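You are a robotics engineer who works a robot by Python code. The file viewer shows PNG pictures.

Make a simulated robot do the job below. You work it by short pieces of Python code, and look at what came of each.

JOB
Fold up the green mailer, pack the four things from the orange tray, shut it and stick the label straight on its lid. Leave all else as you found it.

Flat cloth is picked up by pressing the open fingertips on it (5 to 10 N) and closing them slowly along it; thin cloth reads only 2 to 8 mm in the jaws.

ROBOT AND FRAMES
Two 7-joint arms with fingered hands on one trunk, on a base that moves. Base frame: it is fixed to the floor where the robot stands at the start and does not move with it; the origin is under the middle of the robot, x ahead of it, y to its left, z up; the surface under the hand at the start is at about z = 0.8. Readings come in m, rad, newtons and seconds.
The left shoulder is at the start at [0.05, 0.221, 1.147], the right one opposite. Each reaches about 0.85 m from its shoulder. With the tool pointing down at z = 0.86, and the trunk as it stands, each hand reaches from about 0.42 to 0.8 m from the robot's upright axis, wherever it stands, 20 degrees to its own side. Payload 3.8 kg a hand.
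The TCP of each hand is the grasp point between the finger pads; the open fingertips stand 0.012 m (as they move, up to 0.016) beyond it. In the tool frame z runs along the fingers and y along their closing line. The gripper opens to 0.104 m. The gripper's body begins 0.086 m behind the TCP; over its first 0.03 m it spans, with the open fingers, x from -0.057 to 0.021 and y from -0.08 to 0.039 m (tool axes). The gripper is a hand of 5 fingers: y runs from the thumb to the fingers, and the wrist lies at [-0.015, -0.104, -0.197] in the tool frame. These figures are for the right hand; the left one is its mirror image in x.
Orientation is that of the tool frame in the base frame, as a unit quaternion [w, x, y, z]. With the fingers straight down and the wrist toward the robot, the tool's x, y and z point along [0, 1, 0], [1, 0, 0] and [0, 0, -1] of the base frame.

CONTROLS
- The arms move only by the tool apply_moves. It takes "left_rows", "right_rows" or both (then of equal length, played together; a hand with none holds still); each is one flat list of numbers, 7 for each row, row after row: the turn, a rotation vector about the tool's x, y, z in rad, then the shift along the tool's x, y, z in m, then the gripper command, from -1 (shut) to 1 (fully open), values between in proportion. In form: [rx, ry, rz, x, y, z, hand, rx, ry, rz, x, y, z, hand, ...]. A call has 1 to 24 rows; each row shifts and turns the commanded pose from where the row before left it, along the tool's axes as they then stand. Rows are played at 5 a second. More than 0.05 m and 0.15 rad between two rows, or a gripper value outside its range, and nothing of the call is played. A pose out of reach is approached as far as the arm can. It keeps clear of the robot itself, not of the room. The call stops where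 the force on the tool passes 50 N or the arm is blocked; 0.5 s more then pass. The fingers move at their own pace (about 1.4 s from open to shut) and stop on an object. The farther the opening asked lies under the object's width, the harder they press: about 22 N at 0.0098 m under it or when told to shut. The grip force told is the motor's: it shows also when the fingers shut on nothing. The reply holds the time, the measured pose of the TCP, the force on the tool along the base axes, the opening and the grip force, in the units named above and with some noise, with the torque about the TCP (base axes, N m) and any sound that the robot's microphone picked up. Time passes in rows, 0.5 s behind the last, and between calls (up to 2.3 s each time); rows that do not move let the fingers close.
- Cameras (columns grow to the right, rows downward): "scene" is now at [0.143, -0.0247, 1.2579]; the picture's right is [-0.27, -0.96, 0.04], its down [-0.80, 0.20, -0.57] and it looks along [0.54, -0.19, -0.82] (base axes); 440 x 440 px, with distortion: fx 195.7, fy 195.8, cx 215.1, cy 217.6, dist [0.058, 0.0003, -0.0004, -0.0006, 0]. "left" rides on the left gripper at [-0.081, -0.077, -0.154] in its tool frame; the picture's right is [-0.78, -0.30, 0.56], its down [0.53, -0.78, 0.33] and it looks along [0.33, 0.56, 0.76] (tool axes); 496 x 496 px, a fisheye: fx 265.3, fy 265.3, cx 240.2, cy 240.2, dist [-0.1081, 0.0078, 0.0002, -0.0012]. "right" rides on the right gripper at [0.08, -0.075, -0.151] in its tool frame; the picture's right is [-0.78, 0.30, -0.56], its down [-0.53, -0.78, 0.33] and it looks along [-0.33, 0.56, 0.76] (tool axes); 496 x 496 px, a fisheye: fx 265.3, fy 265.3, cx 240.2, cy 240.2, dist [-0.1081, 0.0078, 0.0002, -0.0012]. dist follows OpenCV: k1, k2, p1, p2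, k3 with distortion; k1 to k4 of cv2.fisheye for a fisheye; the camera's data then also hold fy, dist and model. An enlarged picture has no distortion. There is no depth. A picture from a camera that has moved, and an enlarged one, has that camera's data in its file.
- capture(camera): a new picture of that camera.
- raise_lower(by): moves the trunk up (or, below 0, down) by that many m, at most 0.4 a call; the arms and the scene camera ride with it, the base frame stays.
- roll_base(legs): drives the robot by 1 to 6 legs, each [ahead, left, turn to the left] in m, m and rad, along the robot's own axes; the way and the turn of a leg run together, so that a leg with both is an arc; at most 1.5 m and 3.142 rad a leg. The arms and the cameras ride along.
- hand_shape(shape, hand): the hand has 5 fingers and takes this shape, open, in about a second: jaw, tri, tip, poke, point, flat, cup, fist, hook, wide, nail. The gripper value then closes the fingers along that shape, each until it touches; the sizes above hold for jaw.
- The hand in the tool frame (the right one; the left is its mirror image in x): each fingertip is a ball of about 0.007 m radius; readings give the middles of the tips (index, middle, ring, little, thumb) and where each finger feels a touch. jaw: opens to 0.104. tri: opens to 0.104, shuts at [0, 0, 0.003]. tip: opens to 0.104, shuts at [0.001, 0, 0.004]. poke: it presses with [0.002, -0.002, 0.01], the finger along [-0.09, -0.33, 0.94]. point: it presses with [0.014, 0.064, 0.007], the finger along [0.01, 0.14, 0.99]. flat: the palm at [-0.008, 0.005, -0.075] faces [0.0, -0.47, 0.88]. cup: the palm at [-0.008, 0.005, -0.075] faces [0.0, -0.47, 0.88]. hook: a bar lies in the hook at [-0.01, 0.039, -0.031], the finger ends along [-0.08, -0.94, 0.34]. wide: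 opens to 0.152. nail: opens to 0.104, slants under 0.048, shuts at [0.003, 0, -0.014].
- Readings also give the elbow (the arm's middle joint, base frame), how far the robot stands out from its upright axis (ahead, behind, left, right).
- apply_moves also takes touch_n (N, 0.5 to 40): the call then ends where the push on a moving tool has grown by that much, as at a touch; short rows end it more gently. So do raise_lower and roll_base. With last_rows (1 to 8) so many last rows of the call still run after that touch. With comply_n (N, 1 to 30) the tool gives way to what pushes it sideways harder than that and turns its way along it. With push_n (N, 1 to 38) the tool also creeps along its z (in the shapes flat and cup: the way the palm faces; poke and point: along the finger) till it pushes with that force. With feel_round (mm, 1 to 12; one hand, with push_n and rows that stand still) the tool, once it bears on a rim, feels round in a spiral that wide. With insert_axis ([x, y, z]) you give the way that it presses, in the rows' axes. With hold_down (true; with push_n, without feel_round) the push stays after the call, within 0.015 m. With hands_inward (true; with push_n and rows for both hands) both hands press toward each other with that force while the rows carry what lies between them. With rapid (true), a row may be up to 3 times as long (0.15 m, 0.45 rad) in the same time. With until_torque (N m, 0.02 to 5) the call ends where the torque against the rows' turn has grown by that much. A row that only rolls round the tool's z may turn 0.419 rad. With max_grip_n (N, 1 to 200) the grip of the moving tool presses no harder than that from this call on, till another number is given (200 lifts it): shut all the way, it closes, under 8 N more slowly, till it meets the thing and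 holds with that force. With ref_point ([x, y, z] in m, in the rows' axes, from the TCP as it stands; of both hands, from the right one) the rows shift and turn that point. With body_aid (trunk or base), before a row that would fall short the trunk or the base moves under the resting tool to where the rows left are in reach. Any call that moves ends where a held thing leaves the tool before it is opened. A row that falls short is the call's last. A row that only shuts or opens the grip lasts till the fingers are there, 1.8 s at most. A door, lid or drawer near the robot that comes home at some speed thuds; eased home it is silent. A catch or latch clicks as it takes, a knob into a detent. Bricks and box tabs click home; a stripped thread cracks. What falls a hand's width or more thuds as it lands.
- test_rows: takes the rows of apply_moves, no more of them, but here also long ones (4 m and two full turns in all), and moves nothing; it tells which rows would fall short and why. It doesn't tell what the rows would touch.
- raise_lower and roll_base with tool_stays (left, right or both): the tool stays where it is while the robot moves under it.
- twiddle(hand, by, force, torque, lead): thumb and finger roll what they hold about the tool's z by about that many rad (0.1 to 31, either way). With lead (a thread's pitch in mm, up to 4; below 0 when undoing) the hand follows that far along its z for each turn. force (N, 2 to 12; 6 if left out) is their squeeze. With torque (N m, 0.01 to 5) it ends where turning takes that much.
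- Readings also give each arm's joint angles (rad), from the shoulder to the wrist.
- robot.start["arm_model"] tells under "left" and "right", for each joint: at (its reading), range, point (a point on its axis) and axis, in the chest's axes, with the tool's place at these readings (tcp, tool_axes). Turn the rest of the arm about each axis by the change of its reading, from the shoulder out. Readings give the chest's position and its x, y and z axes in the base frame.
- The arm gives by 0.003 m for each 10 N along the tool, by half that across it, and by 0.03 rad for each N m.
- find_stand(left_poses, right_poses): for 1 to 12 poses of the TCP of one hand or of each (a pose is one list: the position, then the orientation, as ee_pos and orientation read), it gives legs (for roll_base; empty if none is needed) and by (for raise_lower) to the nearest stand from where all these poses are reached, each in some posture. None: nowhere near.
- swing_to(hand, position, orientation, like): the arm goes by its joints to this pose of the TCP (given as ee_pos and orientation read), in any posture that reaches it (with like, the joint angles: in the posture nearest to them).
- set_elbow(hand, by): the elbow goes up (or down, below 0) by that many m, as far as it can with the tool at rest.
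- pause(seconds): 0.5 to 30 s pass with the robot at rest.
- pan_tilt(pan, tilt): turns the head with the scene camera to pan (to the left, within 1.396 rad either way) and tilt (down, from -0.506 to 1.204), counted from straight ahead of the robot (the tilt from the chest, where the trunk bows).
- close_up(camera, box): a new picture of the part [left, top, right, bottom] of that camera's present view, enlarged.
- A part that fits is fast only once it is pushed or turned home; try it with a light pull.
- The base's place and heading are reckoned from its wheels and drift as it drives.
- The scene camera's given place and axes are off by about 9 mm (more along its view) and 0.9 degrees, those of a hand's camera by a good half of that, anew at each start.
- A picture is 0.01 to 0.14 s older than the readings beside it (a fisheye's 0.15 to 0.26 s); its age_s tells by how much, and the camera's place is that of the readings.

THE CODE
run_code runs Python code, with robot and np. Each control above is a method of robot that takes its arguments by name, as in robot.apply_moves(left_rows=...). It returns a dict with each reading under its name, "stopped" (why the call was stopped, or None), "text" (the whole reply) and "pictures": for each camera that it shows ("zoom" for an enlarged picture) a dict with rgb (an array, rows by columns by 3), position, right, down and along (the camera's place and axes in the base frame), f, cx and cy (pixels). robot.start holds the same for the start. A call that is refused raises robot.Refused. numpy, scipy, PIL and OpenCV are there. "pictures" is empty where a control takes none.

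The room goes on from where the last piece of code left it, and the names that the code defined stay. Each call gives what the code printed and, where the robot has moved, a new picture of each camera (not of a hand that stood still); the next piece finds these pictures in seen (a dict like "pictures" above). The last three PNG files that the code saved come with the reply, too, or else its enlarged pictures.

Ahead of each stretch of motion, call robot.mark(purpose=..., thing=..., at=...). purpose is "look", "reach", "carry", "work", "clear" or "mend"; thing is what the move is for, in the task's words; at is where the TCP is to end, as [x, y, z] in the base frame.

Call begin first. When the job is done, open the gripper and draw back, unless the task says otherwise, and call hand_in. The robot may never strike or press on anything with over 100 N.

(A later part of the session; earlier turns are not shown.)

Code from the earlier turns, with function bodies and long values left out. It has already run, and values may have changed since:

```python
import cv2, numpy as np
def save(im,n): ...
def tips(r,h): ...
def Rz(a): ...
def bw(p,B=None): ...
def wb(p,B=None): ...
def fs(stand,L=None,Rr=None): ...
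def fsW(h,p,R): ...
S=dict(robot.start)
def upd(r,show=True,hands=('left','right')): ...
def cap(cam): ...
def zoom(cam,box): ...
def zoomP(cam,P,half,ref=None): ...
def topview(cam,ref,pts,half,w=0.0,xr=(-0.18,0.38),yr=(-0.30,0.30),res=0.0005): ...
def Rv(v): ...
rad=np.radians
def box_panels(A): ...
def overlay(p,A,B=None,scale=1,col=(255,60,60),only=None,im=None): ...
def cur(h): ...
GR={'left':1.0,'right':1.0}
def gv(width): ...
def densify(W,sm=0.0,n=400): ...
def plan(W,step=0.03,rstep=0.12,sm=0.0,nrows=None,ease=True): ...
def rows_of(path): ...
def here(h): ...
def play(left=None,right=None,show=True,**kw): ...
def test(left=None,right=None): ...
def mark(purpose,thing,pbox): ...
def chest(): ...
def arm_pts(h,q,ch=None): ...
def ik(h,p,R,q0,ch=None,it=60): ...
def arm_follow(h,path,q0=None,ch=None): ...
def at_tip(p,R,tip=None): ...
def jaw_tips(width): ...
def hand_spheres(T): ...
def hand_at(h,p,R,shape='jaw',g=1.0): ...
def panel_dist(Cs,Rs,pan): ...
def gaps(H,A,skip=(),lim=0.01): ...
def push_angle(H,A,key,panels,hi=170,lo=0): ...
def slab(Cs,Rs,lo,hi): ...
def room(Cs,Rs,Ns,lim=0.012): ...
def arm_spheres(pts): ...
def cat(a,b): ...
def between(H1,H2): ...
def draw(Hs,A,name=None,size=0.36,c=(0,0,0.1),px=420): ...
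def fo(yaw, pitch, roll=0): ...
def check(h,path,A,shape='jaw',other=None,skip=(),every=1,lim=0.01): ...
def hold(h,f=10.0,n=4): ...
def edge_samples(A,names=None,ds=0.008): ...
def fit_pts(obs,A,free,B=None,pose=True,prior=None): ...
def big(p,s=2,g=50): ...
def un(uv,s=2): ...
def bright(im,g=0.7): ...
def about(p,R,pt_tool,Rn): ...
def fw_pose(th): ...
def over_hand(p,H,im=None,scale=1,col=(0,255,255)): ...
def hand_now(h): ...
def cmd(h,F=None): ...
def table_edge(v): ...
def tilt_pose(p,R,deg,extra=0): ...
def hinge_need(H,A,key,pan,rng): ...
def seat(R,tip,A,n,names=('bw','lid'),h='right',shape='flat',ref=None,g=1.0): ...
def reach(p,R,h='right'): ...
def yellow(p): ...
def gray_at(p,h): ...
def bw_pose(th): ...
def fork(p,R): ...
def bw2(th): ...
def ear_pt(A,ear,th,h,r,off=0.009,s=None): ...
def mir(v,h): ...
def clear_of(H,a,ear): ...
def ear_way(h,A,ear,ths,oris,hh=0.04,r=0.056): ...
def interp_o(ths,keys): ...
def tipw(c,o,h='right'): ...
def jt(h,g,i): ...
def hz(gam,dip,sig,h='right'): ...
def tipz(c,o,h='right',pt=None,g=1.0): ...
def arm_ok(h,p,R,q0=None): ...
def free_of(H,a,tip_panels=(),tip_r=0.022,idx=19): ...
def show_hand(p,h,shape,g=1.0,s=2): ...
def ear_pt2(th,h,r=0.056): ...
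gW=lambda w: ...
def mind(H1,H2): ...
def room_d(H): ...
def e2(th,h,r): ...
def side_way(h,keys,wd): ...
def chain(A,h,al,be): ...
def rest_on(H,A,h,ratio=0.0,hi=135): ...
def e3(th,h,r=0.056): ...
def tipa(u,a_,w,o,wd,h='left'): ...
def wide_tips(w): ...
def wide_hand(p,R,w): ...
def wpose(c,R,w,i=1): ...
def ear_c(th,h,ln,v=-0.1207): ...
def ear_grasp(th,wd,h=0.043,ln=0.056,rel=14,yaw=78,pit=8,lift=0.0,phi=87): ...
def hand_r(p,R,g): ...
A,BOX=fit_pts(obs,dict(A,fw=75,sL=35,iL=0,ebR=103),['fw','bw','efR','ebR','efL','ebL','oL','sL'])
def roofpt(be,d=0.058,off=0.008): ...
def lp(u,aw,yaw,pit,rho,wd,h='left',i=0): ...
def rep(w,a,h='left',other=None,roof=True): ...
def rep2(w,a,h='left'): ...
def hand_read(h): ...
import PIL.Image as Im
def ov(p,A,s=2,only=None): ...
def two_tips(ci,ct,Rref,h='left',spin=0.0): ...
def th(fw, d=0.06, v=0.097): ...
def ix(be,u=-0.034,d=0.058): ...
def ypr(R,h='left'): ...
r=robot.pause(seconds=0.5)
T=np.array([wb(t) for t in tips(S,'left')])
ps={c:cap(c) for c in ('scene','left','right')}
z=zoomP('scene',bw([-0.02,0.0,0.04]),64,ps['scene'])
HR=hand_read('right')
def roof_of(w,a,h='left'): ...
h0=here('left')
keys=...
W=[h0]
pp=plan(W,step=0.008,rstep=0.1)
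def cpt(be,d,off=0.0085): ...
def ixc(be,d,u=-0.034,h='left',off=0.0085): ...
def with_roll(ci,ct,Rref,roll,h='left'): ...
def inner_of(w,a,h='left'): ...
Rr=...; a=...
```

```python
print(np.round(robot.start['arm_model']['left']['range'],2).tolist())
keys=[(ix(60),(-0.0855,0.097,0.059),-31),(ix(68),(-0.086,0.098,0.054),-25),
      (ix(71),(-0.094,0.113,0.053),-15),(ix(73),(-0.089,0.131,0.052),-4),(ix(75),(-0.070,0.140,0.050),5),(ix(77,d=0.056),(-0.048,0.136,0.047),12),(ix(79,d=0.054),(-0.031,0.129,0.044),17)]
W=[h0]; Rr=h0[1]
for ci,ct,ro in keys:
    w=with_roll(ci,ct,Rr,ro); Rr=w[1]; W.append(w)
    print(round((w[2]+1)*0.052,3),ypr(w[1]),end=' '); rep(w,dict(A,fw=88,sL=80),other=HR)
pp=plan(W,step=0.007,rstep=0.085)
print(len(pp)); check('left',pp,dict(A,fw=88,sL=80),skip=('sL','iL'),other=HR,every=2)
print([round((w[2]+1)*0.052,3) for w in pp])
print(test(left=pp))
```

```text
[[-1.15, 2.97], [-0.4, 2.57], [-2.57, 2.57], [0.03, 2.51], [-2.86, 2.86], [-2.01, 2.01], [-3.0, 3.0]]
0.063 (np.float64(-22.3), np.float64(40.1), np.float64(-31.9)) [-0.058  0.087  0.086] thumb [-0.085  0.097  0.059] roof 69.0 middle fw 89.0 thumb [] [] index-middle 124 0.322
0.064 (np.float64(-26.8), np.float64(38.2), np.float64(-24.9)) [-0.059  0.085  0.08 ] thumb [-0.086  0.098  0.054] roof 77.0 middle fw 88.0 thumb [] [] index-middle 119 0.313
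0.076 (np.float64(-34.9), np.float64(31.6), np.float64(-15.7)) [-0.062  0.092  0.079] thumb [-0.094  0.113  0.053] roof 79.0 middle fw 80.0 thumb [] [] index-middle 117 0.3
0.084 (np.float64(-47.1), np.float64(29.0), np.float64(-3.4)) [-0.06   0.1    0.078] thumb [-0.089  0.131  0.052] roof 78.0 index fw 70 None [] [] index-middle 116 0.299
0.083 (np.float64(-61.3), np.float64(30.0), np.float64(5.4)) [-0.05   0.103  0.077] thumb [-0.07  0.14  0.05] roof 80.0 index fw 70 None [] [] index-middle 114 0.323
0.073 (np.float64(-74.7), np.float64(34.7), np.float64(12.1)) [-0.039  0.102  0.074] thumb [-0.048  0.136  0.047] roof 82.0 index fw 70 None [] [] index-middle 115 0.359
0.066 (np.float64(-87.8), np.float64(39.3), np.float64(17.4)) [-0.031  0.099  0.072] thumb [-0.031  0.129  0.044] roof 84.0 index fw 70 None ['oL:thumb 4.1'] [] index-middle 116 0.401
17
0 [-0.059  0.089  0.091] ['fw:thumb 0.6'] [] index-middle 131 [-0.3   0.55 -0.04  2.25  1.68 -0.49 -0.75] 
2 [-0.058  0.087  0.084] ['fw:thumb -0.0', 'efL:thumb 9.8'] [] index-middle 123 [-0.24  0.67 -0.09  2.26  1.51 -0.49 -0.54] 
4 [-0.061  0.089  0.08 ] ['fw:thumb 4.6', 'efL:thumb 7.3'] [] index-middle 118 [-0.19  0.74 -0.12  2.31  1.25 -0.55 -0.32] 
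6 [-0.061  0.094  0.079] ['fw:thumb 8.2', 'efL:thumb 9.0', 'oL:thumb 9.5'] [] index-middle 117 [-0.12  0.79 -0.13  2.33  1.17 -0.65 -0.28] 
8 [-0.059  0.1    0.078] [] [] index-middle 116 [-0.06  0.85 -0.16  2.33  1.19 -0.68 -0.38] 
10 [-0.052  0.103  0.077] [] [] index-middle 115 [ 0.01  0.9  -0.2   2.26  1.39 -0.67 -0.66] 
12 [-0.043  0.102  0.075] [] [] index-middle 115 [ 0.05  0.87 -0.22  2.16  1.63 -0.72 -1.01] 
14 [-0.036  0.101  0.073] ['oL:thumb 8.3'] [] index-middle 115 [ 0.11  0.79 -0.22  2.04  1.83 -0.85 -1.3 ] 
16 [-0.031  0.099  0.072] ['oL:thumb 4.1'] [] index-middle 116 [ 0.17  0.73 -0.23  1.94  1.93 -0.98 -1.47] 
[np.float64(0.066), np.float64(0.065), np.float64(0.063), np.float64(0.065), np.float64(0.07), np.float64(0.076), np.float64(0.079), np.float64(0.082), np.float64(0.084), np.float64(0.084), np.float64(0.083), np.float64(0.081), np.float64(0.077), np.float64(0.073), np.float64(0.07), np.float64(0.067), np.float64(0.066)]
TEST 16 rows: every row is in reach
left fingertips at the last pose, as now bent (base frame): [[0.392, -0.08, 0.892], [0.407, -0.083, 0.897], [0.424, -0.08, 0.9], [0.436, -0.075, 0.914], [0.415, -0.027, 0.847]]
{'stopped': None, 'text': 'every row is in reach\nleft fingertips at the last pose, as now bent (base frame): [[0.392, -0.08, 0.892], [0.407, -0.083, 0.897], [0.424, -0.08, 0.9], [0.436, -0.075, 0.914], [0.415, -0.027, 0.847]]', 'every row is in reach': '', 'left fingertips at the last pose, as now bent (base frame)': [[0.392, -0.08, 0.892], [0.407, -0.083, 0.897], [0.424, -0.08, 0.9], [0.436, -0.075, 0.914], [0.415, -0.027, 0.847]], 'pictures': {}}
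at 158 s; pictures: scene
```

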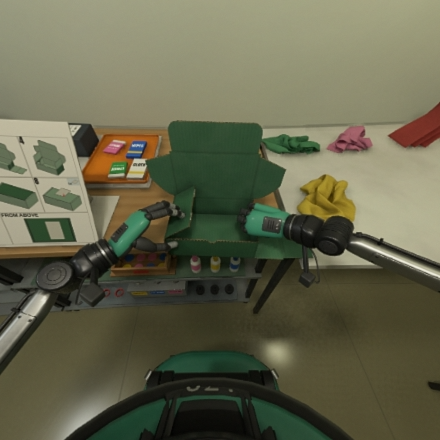

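```python
pp=[(w[0],w[1],h0[2] if i<=3 else w[2]) for i,w in enumerate(pp)]
pp=[(w[0],w[1],gv(0.084) if 7<=i<=10 else (gv(0.068) if i>=14 else w[2])) for i,w in enumerate(pp)]
mark('work','green mailer',pp[-1][0])
r=play(left=pp,touch_n=10)
def look3(a,c=(-0.02,0,0.04),half=64,wait=0.0,cams=('left','right')):
    global ps,z
    if wait: upd(robot.pause(seconds=wait))
    ps={c_:cap(c_) for c_ in ('scene',)+tuple(cams)}
    z=zoomP('scene',bw(list(c)),half,ps['scene'])
    f=lambda p: ov(p,a) if a is not None else np.array(Im.fromarray(p['rgb']).resize((p['rgb'].shape[1]*2,)*2,Im.BICUBIC))
    save(f(z),'a.png')
    for c_,n in zip(cams,'bc'): save(f(ps[c_]),n+'.png')
T=np.array([wb(t) for t in tips(S,'left')]); print(T.round(3))
look3(dict(A,fw=86,sL=83))
```

```text
t 161.8 stopped: None
  left box [-0.0317  0.1004  0.0739] F [-1.69    3.4094  4.    ] w 0.057 gf 0.7 q [0.164, 0.719, -0.209, 1.943, 1.922, -0.993, -1.466]
  right box [ 0.0137 -0.0934  0.0369] F [ 3.3029 -2.604  13.6   ] w 0.0006 gf 22.0 q [0.55, 1.108, -0.888, 2.14, 1.021, -0.346, -0.902]
  | left_touch: [[-0.0084, 0.0372, 0.0113], -, -, -, [-0.0024, -0.0311, 0.0072]]
  | right_touch: [[0.0082, 0.001, 0.0009], [-0.0104, -0.0011, 0.0027], [-0.0263, -0.0008, -0.0015], [-0.0403, 0.0008, -0.0102], [-0.0045, -0.0043, 0.0019]]
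  | left joints allow a turn about the tool's z of: [2.443, -0.698]
  err left [-1.1677  1.6439  2.1954] mm 0.3 deg
[[-0.035  0.069  0.094]
 [-0.02   0.073  0.096]
 [-0.005  0.082  0.1  ]
 [ 0.006  0.091  0.114]
 [-0.032  0.126  0.049]]
at 162 s; pictures: scene, left, a.png, b.png, c.png
```

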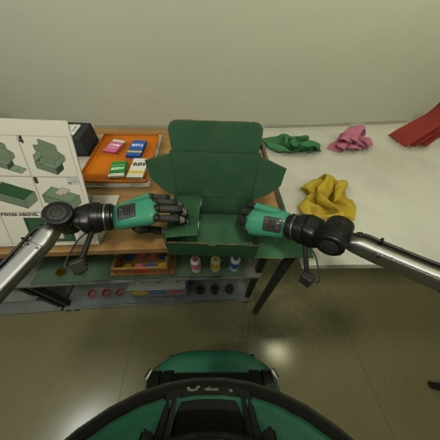

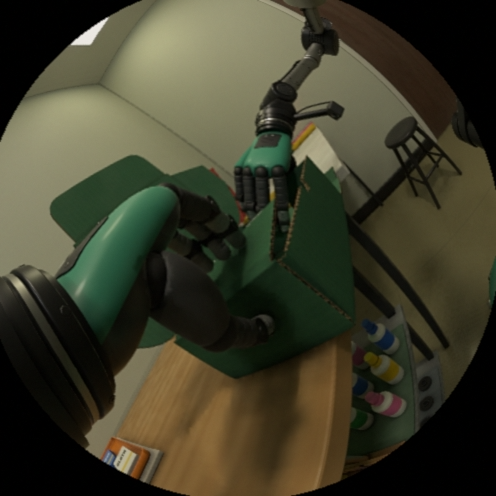

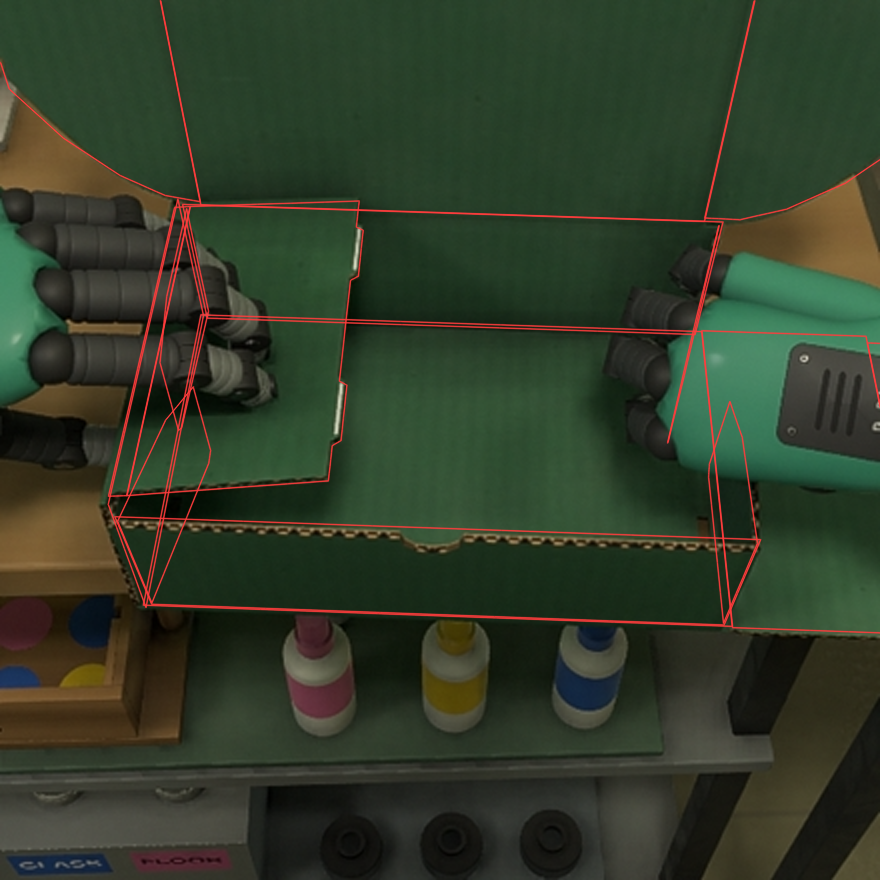

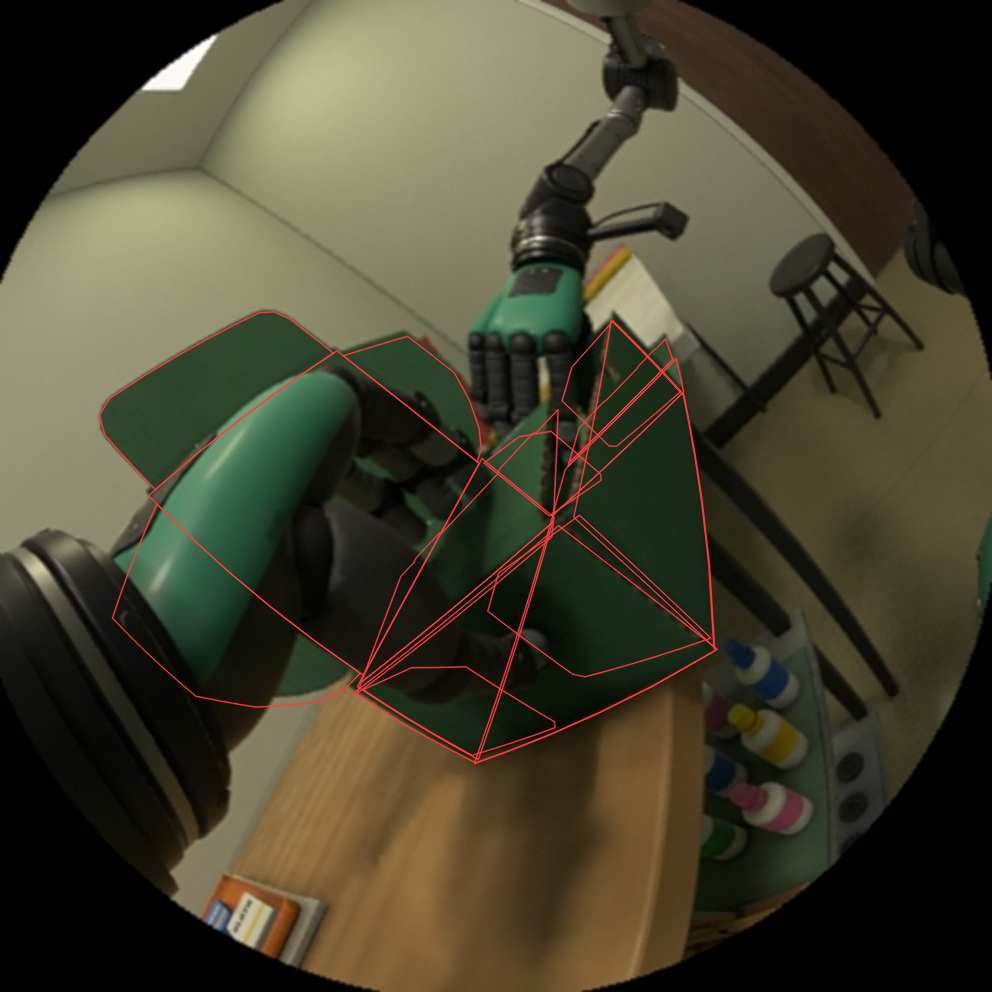

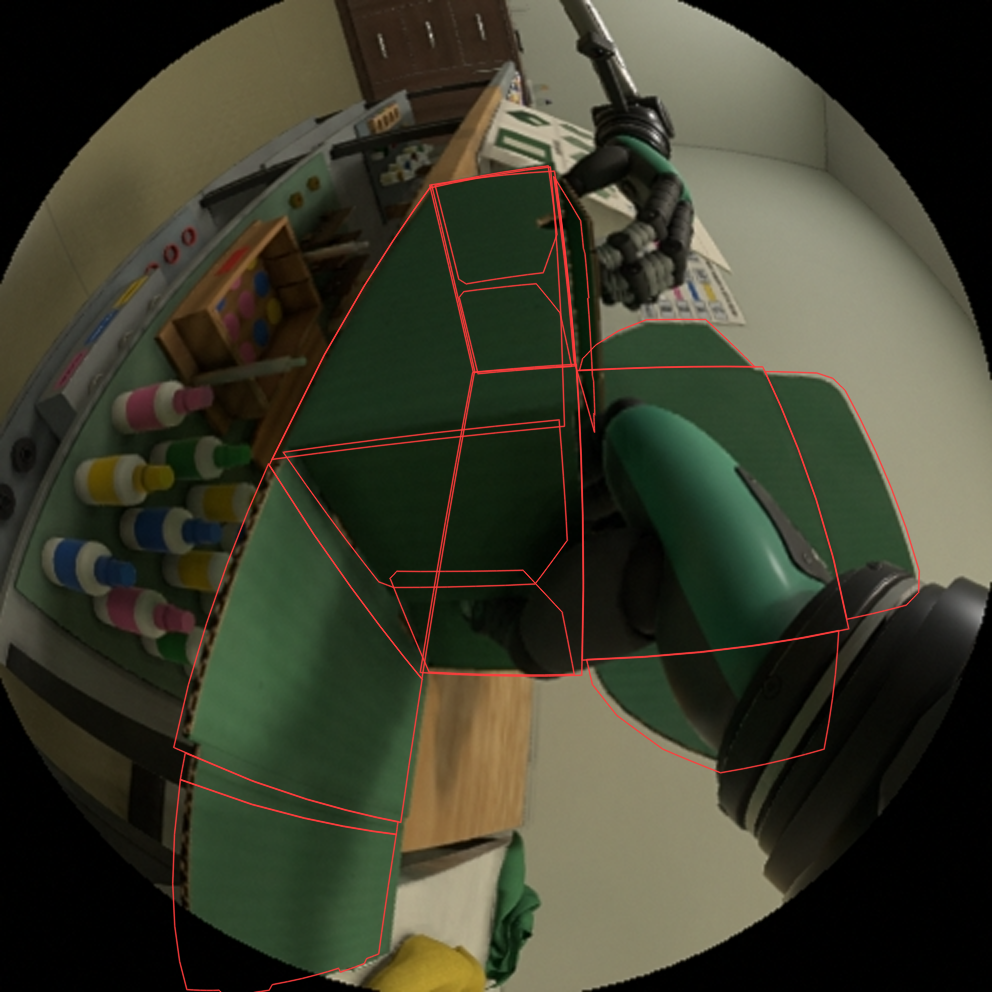

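```python
A.update(fw=85,sL=81)
upd(robot.pause(seconds=0.5))
print(S['left_fingertips'],jaw_tips(0.068))
h0=here('left'); W=[h0]; Rr=h0[1]
for be,d,tw in ((92,0.049,0.045),(110,0.047,0.042),(130,0.046,0.040),(150,0.045,0.038)):
    w=with_roll(ixc(be,d),(-0.030,0.127,tw),Rr,17); Rr=w[1]; W.append(w)
    a=dict(A,fw=88,sL=90,iL=be-90,efL=90,ebL=90,oL=90)
    H=hand_at('left',w[0],w[1],'jaw',w[2])
    print(be,round((w[2]+1)*0.052,3),ypr(w[1]),w[0].round(3),inner_of(w,a)[::2],gaps(H,a,skip=('iL',),lim=0.008),room(*H,lim=0.025),between(H,HR))
pp=plan(W,step=0.004,rstep=0.06)
print(len(pp)); check('left',pp,dict(A,fw=88,sL=90),skip=('sL','iL'),other=HR,every=2)
print([round(float(w[2]+1)*0.052,3) for w in pp])
test(left=pp);
```

```text
t 162.3 stopped: None
  left box [-0.0316  0.1001  0.0737] F [-2.6832  1.6734  3.8   ] w 0.0571 gf 0.6 q [0.164, 0.719, -0.209, 1.943, 1.923, -0.993, -1.468]
  right box [ 0.0137 -0.0934  0.0369] F [ 2.8418 -2.0407 13.5   ] w 0.0006 gf 22.1 q [0.55, 1.108, -0.888, 2.14, 1.021, -0.346, -0.902]
  | left_mean force: [-0.41, 3.51, 4.14]
  | left_touch: [[-0.0088, 0.0373, 0.011], -, -, -, [-0.0019, -0.0311, 0.0071]]
  | right_mean force: [2.25, -3.21, 13.82]
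  | right_touch: [[0.0076, 0.0006, 0.0022], [-0.0104, -0.001, 0.0031], [-0.0276, -0.001, -0.0016], [-0.0409, 0.0008, -0.01], [-0.0038, -0.0026, 0.0027]]
[[-0.0055, 0.037, 0.0033], [0.0104, 0.0358, 0.0036], [0.0274, 0.0315, 0.0001], [0.0433, 0.0333, -0.0114], [0.0005, -0.0354, 0.0028]] [[ 0.006   0.041   0.0033]
 [-0.011   0.041   0.004 ]
 [-0.0277  0.042   0.    ]
 [-0.0427  0.0407 -0.0166]
 [ 0.     -0.042   0.0023]]
92 0.061 (np.float64(-88.7), np.float64(31.6), np.float64(16.5)) [-0.03   0.095  0.067] (np.float64(5.0), np.str_('index')) ['efL:thumb 5.5', 'oL:thumb 2.5'] [] middle-middle 109
110 0.054 (np.float64(-88.7), np.float64(24.2), np.float64(17.1)) [-0.03   0.096  0.059] (np.float64(22.0), np.str_('index')) ['efL:thumb 5.4', 'oL:thumb 2.4'] [] middle-middle 104
130 0.044 (np.float64(-88.6), np.float64(15.3), np.float64(17.9)) [-0.03   0.099  0.05 ] (np.float64(42.0), np.str_('index')) ['efL:thumb 5.5', 'oL:thumb 2.5'] [] middle-middle 105
150 0.032 (np.float64(-88.2), np.float64(7.3), np.float64(16.8)) [-0.03   0.103  0.044] (np.float64(62.0), np.str_('index')) ['efL:thumb 5.5', 'oL:thumb 2.5'] [] middle-middle 105
12
0 [-0.032  0.1    0.074] ['oL:thumb 6.3'] [] index-middle 117 [ 0.17  0.72 -0.21  1.94  1.92 -0.99 -1.46] 
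2 [-0.031  0.097  0.07 ] ['oL:thumb 3.8'] [] index-middle 113 [ 0.22  0.75 -0.27  1.96  1.84 -0.99 -1.39] 
4 [-0.03   0.096  0.063] ['oL:thumb 2.2'] [] middle-middle 106 [ 0.29  0.79 -0.33  1.99  1.73 -0.98 -1.29] 
6 [-0.03   0.097  0.056] ['oL:thumb 2.3'] [] middle-middle 104 [ 0.34  0.82 -0.4   2.02  1.61 -0.99 -1.19] 
8 [-0.03   0.099  0.05 ] ['oL:thumb 2.1'] [] middle-middle 105 [ 0.4   0.84 -0.46  2.05  1.48 -1.01 -1.09] 
10 [-0.03   0.102  0.045] ['oL:thumb 2.2'] [] middle-middle 105 [ 0.47  0.84 -0.52  2.06  1.37 -1.08 -0.99] 
[0.068, 0.067, 0.064, 0.061, 0.058, 0.055, 0.052, 0.048, 0.044, 0.039, 0.034, 0.032]
TEST 11 rows: every row is in reach
left fingertips at the last pose, as now bent (base frame): [[0.392, -0.079, 0.84], [0.408, -0.084, 0.845], [0.423, -0.083, 0.853], [0.434, -0.088, 0.869], [0.424, -0.014, 0.834]]
at 162 s; pictures: scene
```

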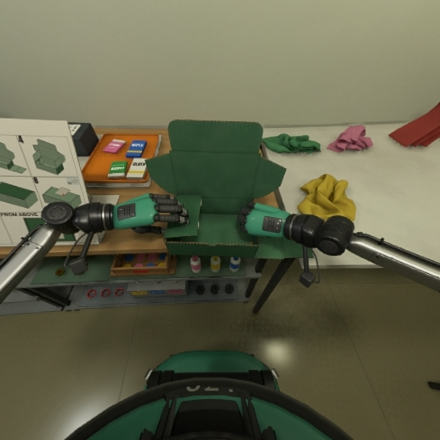

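```python
pp=[(w[0]+[0,0.002*min(1,i/3),0],w[1],w[2]) for i,w in enumerate(pp)]
mark('work','green mailer',pp[-1][0])
r=play(left=pp,touch_n=12)
T=np.array([wb(t) for t in tips(S,'left')]); print(T.round(3))
look3(dict(A,fw=87,sL=90,iL=60))
```

```text
t 165.0 stopped: None
  left box [-0.0293  0.1041  0.0416] F [-0.6614  1.784   2.3   ] w 0.0375 gf 9.0 q [0.475, 0.833, -0.527, 2.065, 1.339, -1.103, -0.979]
  right box [ 0.0133 -0.0934  0.0366] F [ 2.0677 -2.266  13.9   ] w 0.0 gf 22.1 q [0.546, 1.108, -0.888, 2.142, 1.018, -0.346, -0.901]
  | left_touch: [[-0.0071, 0.0202, 0.0058], -, -, -, [-0.0008, -0.0161, 0.0025]]
  | right_touch: [[0.0072, 0.0005, 0.0013], [-0.0109, -0.0004, 0.0042], [-0.0287, -0.0005, -0.001], [-0.0426, 0.0012, -0.0096], [-0.0042, -0.0037, 0.0028]]
  | left joints allow a turn about the tool's z of: [2.967, -2.094]
  err left [ 0.7594 -1.4165 -1.9927] mm 0.2 deg
[[-0.033  0.079  0.041]
 [-0.018  0.079  0.044]
 [-0.003  0.084  0.053]
 [ 0.009  0.083  0.068]
 [-0.029  0.125  0.036]]
at 166 s; pictures: scene, left, a.png, b.png, c.png
```

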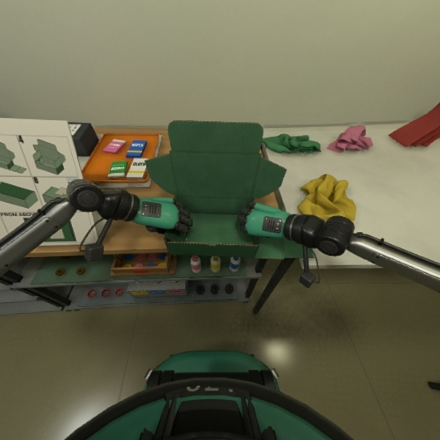

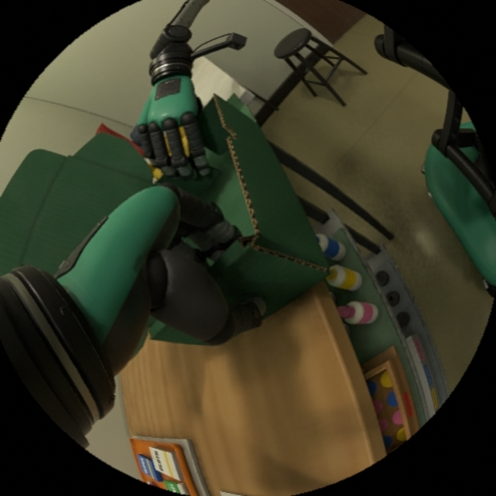

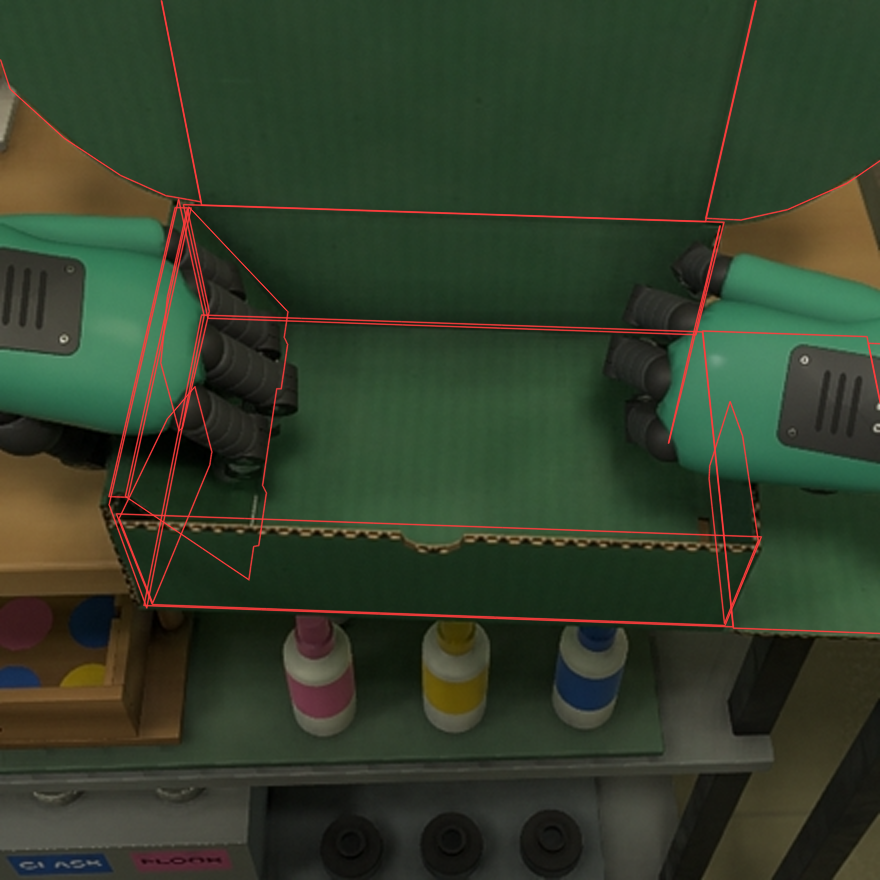

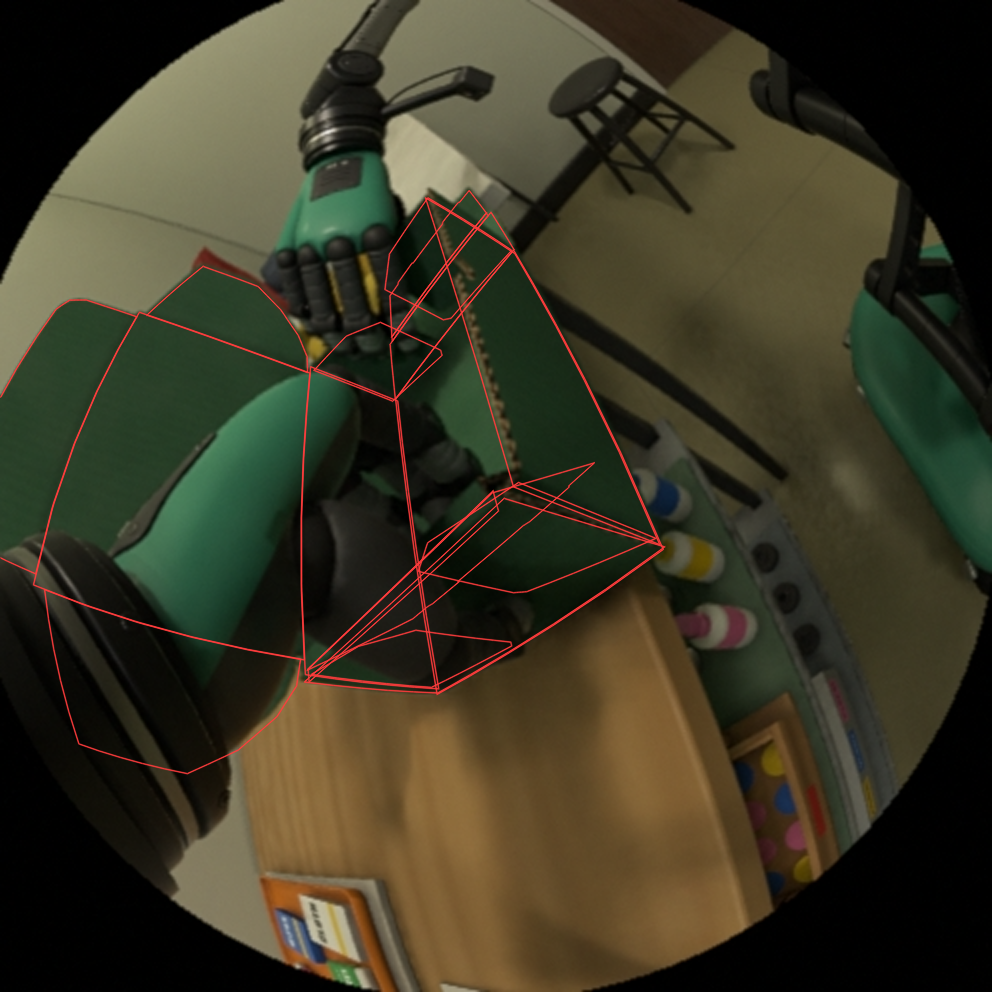

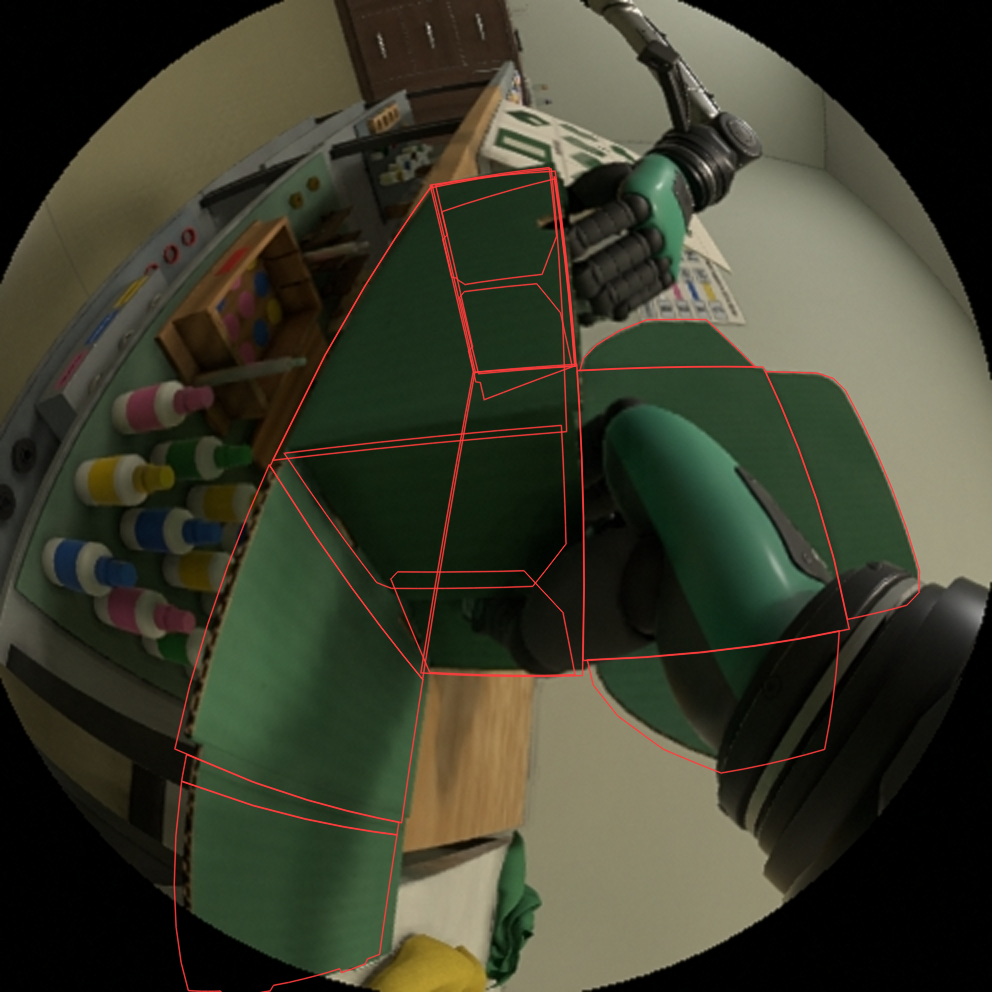

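```python
h0=here('left'); W=[h0]; Rr=h0[1]
for be,d,tw in ((165,0.046,0.034),(180,0.047,0.031)):
    w=with_roll(ixc(be,d),(-0.030,0.1258,tw),Rr,14); Rr=w[1]; W.append(w)
    a=dict(A,fw=86,sL=90,iL=be-90,efL=90,ebL=90,oL=90)
    H=hand_at('left',w[0],w[1],'jaw',w[2])
    print(be,round((w[2]+1)*0.052,3),ypr(w[1]),w[0].round(3),inner_of(w,a)[::2],gaps(H,a,skip=('iL',),lim=0.02),room(*H,lim=0.025),between(H,HR))
pp=plan(W,step=0.0025,rstep=0.04)
pp=pp+[(pp[-1][0],pp[-1][1],-1.0)]
print([round(float(w[2]+1)*0.052,3) for w in pp])
mark('work','green mailer',pp[-1][0])
r=play(left=pp,touch_n=14,max_grip_n=200)
print(r['text'][:200]); print([l for l in r['text'].split('\n') if 'sound' in l or 'click' in l or 'micro' in l])
T=np.array([wb(t) for t in tips(S,'left')]); print(T.round(3))
look3(dict(A,fw=85,sL=90,iL=88,efL=90,ebL=90))
```

```text
165 0.021 (np.float64(-87.4), np.float64(3.4), np.float64(13.3)) [-0.03   0.108  0.038] (np.float64(78.0), np.str_('middle')) ['efL:thumb 4.3', 'ebL:ring 14.5', 'oL:thumb 1.3', 'sL:little 15.3'] ['bench:index 24.1'] middle-middle 109
180 0.009 (np.float64(-86.3), np.float64(1.0), np.float64(13.9)) [-0.03   0.113  0.034] (np.float64(94.0), np.str_('ring')) ['base:index 17.5', 'efL:middle 1.0', 'ebL:little 3.4', 'oL:thumb 1.3', 'sL:little 11.0'] ['bench:index 19.5'] middle-middle 117
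[0.032, 0.03, 0.026, 0.022, 0.018, 0.015, 0.011, 0.009, 0.0]
t 167.8 stopped: None
  left box [-0.0316  0.1134  0.0352] F [-1.0182  2.6102  6.2   ] w 0.0153 gf 22.1 q [0.55, 0.822, -0.585, 2.056, 1.255, -1.204, -0.871]
  right box [ 0.0131 -0.095   0.0354] F [ 1.5148 -1.7423 11.7   ] w 0.0008 gf 21.9 q [0.546, 1.107, -0.89, 2.14, 1.018, -0.344, -0.902]
  | left_touch: [[-0.0062, 0.0063, 0.0021], [0.0117, 0.0068, 0.0021], [0.0282, 0.008, -0.0016], [0.0428, 0.0091, -0.0121], [-0.0011, -0.0027, 0.0007]]
  | right_touch: [[0.0063, 0.0009, 0.0021], [-0.008, 0.0001, 0.003], [-0.0281, -0.0017, -0.0025], [-0.0432, 0.0003, -0.0098], [-0.0051, -0.0027, 0.0035]]
  | left joints allow a turn about the tool's z of: [2.967, -2.793]
  err left [-1.6997  0.2134  1.1584] mm 0.2 deg
time_s: 167.8
left_ee_pos: [0.4127, -0.0354, 0.8352]
left_orientation: [0.028, 0.978, -0.169, 0.118]
left_ft_force: [0.1, 2.8, 6.2]
left_torque: [0.0, 0.05, -0.06]
left_gripper_width: 0.0153
left_fing
[]
[[-0.036  0.102  0.032]
 [-0.02   0.101  0.036]
 [-0.004  0.1    0.043]
 [ 0.007  0.102  0.057]
 [-0.033  0.12   0.033]]
at 168 s; pictures: scene, left, a.png, b.png, c.png
```

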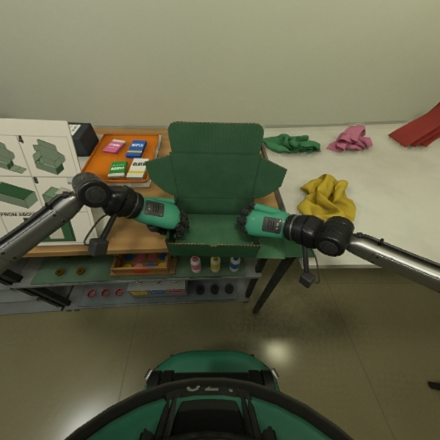

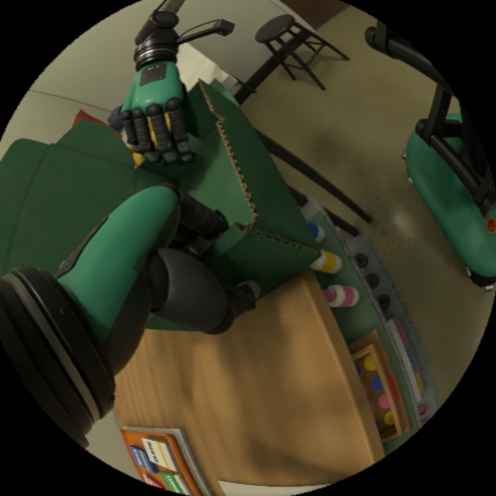

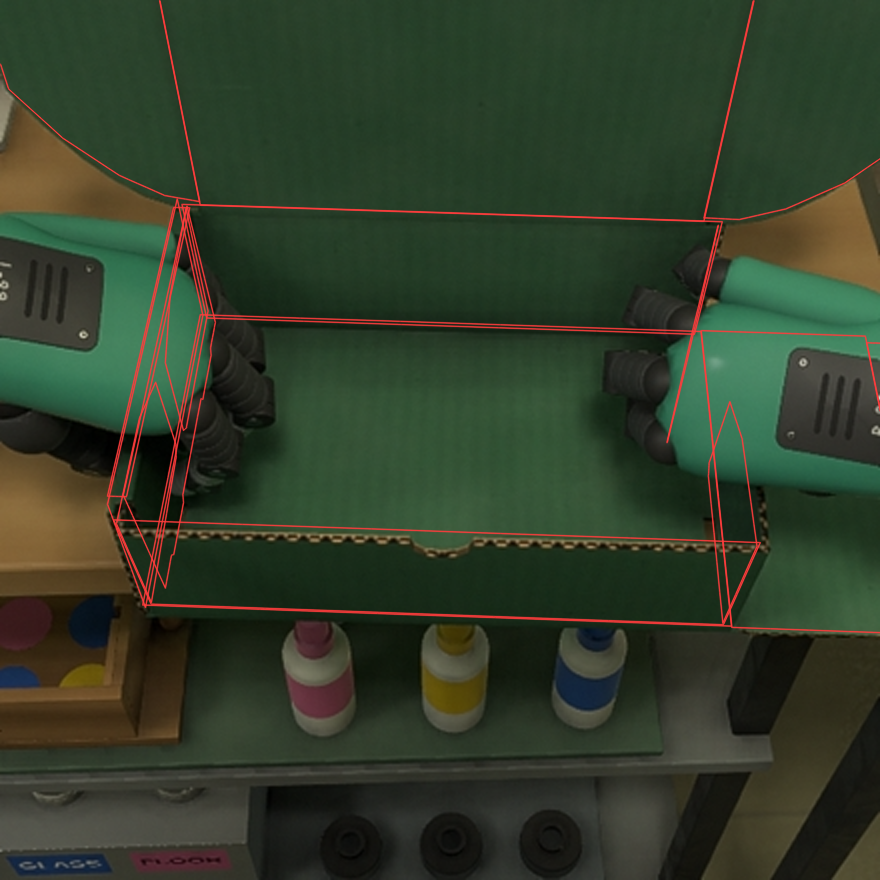

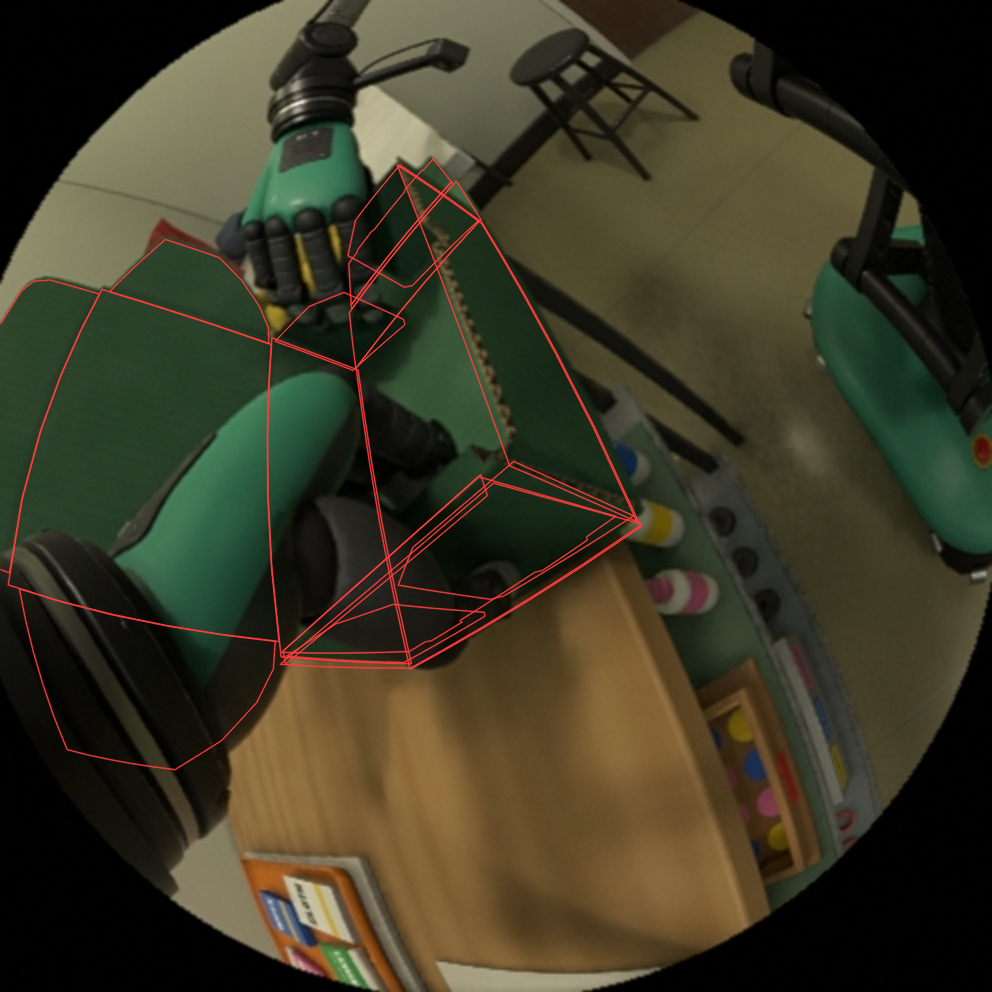

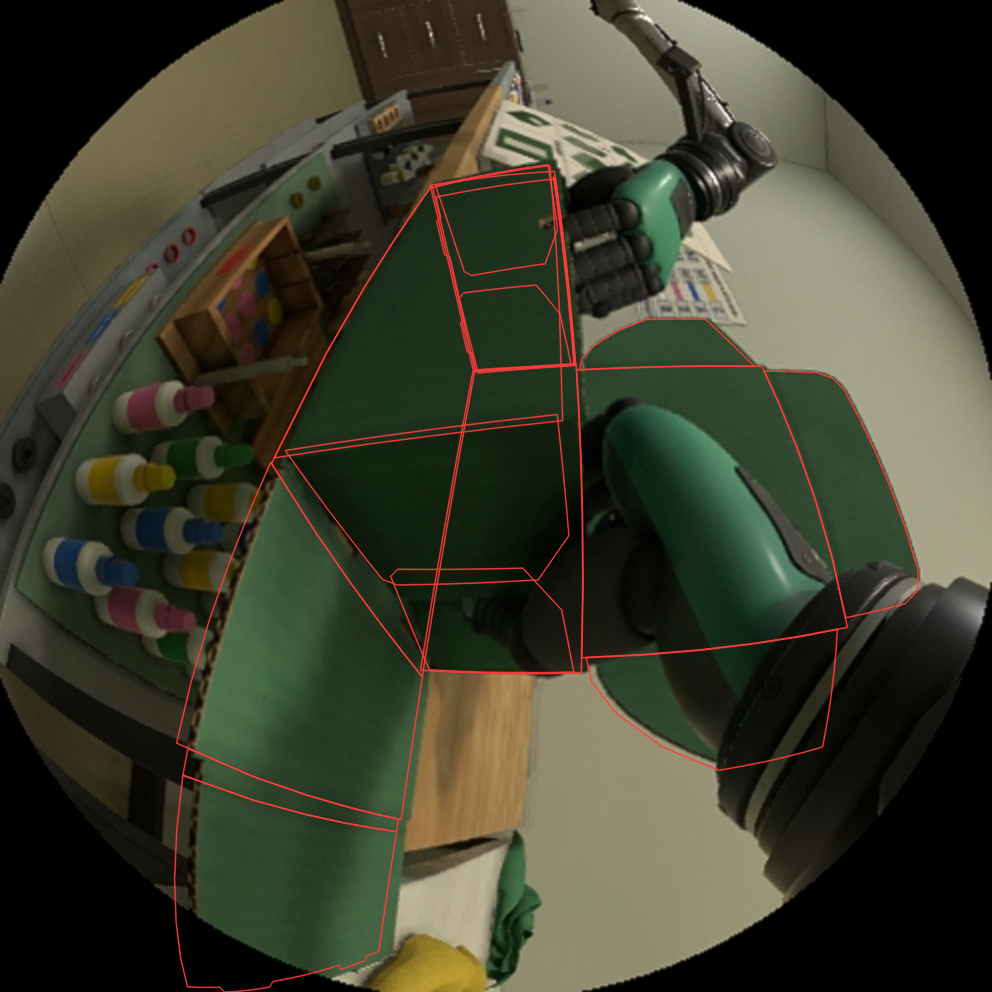

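```python
r=robot.pause(seconds=0.5); upd(r); print(r['text'])
T=np.array([wb(t) for t in tips(S,'left')]); print(T.round(4))
pl=cap('left'); zl=zoomP('left',bw([-0.07,0.113,0.06]),45,pl)
zs=zoomP('scene',bw([-0.06,0.10,0.04]),30)
a=dict(A,fw=84,sL=90,iL=88,efL=90,ebL=90)
def up(p,s=2,g=0.6): return np.array(Im.fromarray(bright(p['rgb'],g)).resize((p['rgb'].shape[1]*s,)*2,Im.BICUBIC))
save(up(zl),'a.png'); save(up(zs),'b.png'); save(overlay(zl,a,scale=2,im=bright(zl['rgb'],0.6)) if False else ov(zl,a),'c.png')
```

```text
t 168.3 stopped: None
  left box [-0.0317  0.1132  0.0353] F [-2.0447  3.4741  6.1   ] w 0.0148 gf 21.5 q [0.55, 0.82, -0.586, 2.054, 1.255, -1.204, -0.871]
  right box [ 0.0134 -0.0952  0.0359] F [ 2.1991 -2.3182 13.    ] w 0.0008 gf 21.2 q [0.546, 1.107, -0.888, 2.14, 1.016, -0.344, -0.901]
  | left_mean force: [-0.66, 3.64, 5.71]
  | left_touch: [[-0.0059, 0.0053, 0.0025], [0.0105, 0.0069, 0.0021], [0.0283, 0.008, 0.0], [0.0427, 0.0083, -0.0124], [-0.0015, -0.0032, 0.0009]]
  | right_mean force: [0.74, -2.88, 12.2]
  | right_touch: [[0.008, 0.0011, 0.002], [-0.0074, 0.0004, 0.003], [-0.0285, -0.0012, -0.0018], [-0.0422, -0.0002, -0.009], [-0.0053, -0.0037, 0.0027]]
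time_s: 168.3
left_ee_pos: [0.4125, -0.0355, 0.8353]
left_orientation: [0.028, 0.978, -0.169, 0.118]
left_ft_force: [-0.5, 4.0, 6.1]
left_mean force: [-0.66, 3.64, 5.71]
left_torque: [0.07, 0.03, -0.11]
left_gripper_width: 0.0148
left_finger_force: 21.5
left_shape: jaw
left_fingertips: [[-0.0061, 0.0109, 0.0015], [0.01, 0.0116, 0.0017], [0.028, 0.0141, 0.0], [0.0431, 0.0138, -0.0118], [-0.0007, -0.0079, 0.0008]]
left_touch: [[-0.0059, 0.0053, 0.0025], [0.0105, 0.0069, 0.0021], [0.0283, 0.008, 0.0], [0.0427, 0.0083, -0.0124], [-0.0015, -0.0032, 0.0009]]
left_joint angles: [0.55, 0.82, -0.586, 2.054, 1.255, -1.204, -0.871]
left_elbow: [0.2662, 0.3576, 0.9604]
right_ee_pos: [0.3713, -0.2448, 0.8359]
right_orientation: [0.386, 0.208, 0.899, 0.027]
right_ft_force: [1.1, -3.0, 13.0]
right_mean force: [0.74, -2.88, 12.2]
right_torque: [-0.1, -0.18, -0.11]
right_gripper_width: 0.0008
right_finger_force: 21.2
right_shape: wide
right_fingertips: [[0.0085, 0.0051, 0.0039], [-0.0081, 0.0037, 0.0037], [-0.0295, 0.0034, 0.0], [-0.0451, 0.0002, -0.0129], [-0.0034, -0.0079, 0.0008]]
right_touch: [[0.008, 0.0011, 0.002], [-0.0074, 0.0004, 0.003], [-0.0285, -0.0012, -0.0018], [-0.0422, -0.0002, -0.009], [-0.0053, -0.0037, 0.0027]]
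right_joint angles: [0.546, 1.107, -0.888, 2.14, 1.016, -0.344, -0.901]
right_elbow: [-0.0849, -0.4639, 1.0144]
trunk travel left (down, up): [-0.225, 0.232]
robot x, y, heading: [-0.0371, 0.0216, -0.366]
stands out: [0.509, 0.368, 0.503, 0.548]
chest position: [-0.0264, 0.0174, 1.1512]
chest axes: [[0.923, -0.3583, -0.1404], [0.3619, 0.9322, -0.0001], [0.1309, -0.0507, 0.9901]]
head pan, tilt: [-0.002, 0.749]
[[-0.0366  0.102   0.0325]
 [-0.0209  0.1023  0.0362]
 [-0.0037  0.101   0.0422]
 [ 0.008   0.1023  0.0573]
 [-0.0327  0.1211  0.0342]]
at 168 s; pictures: scene, a.png, b.png, c.png
```

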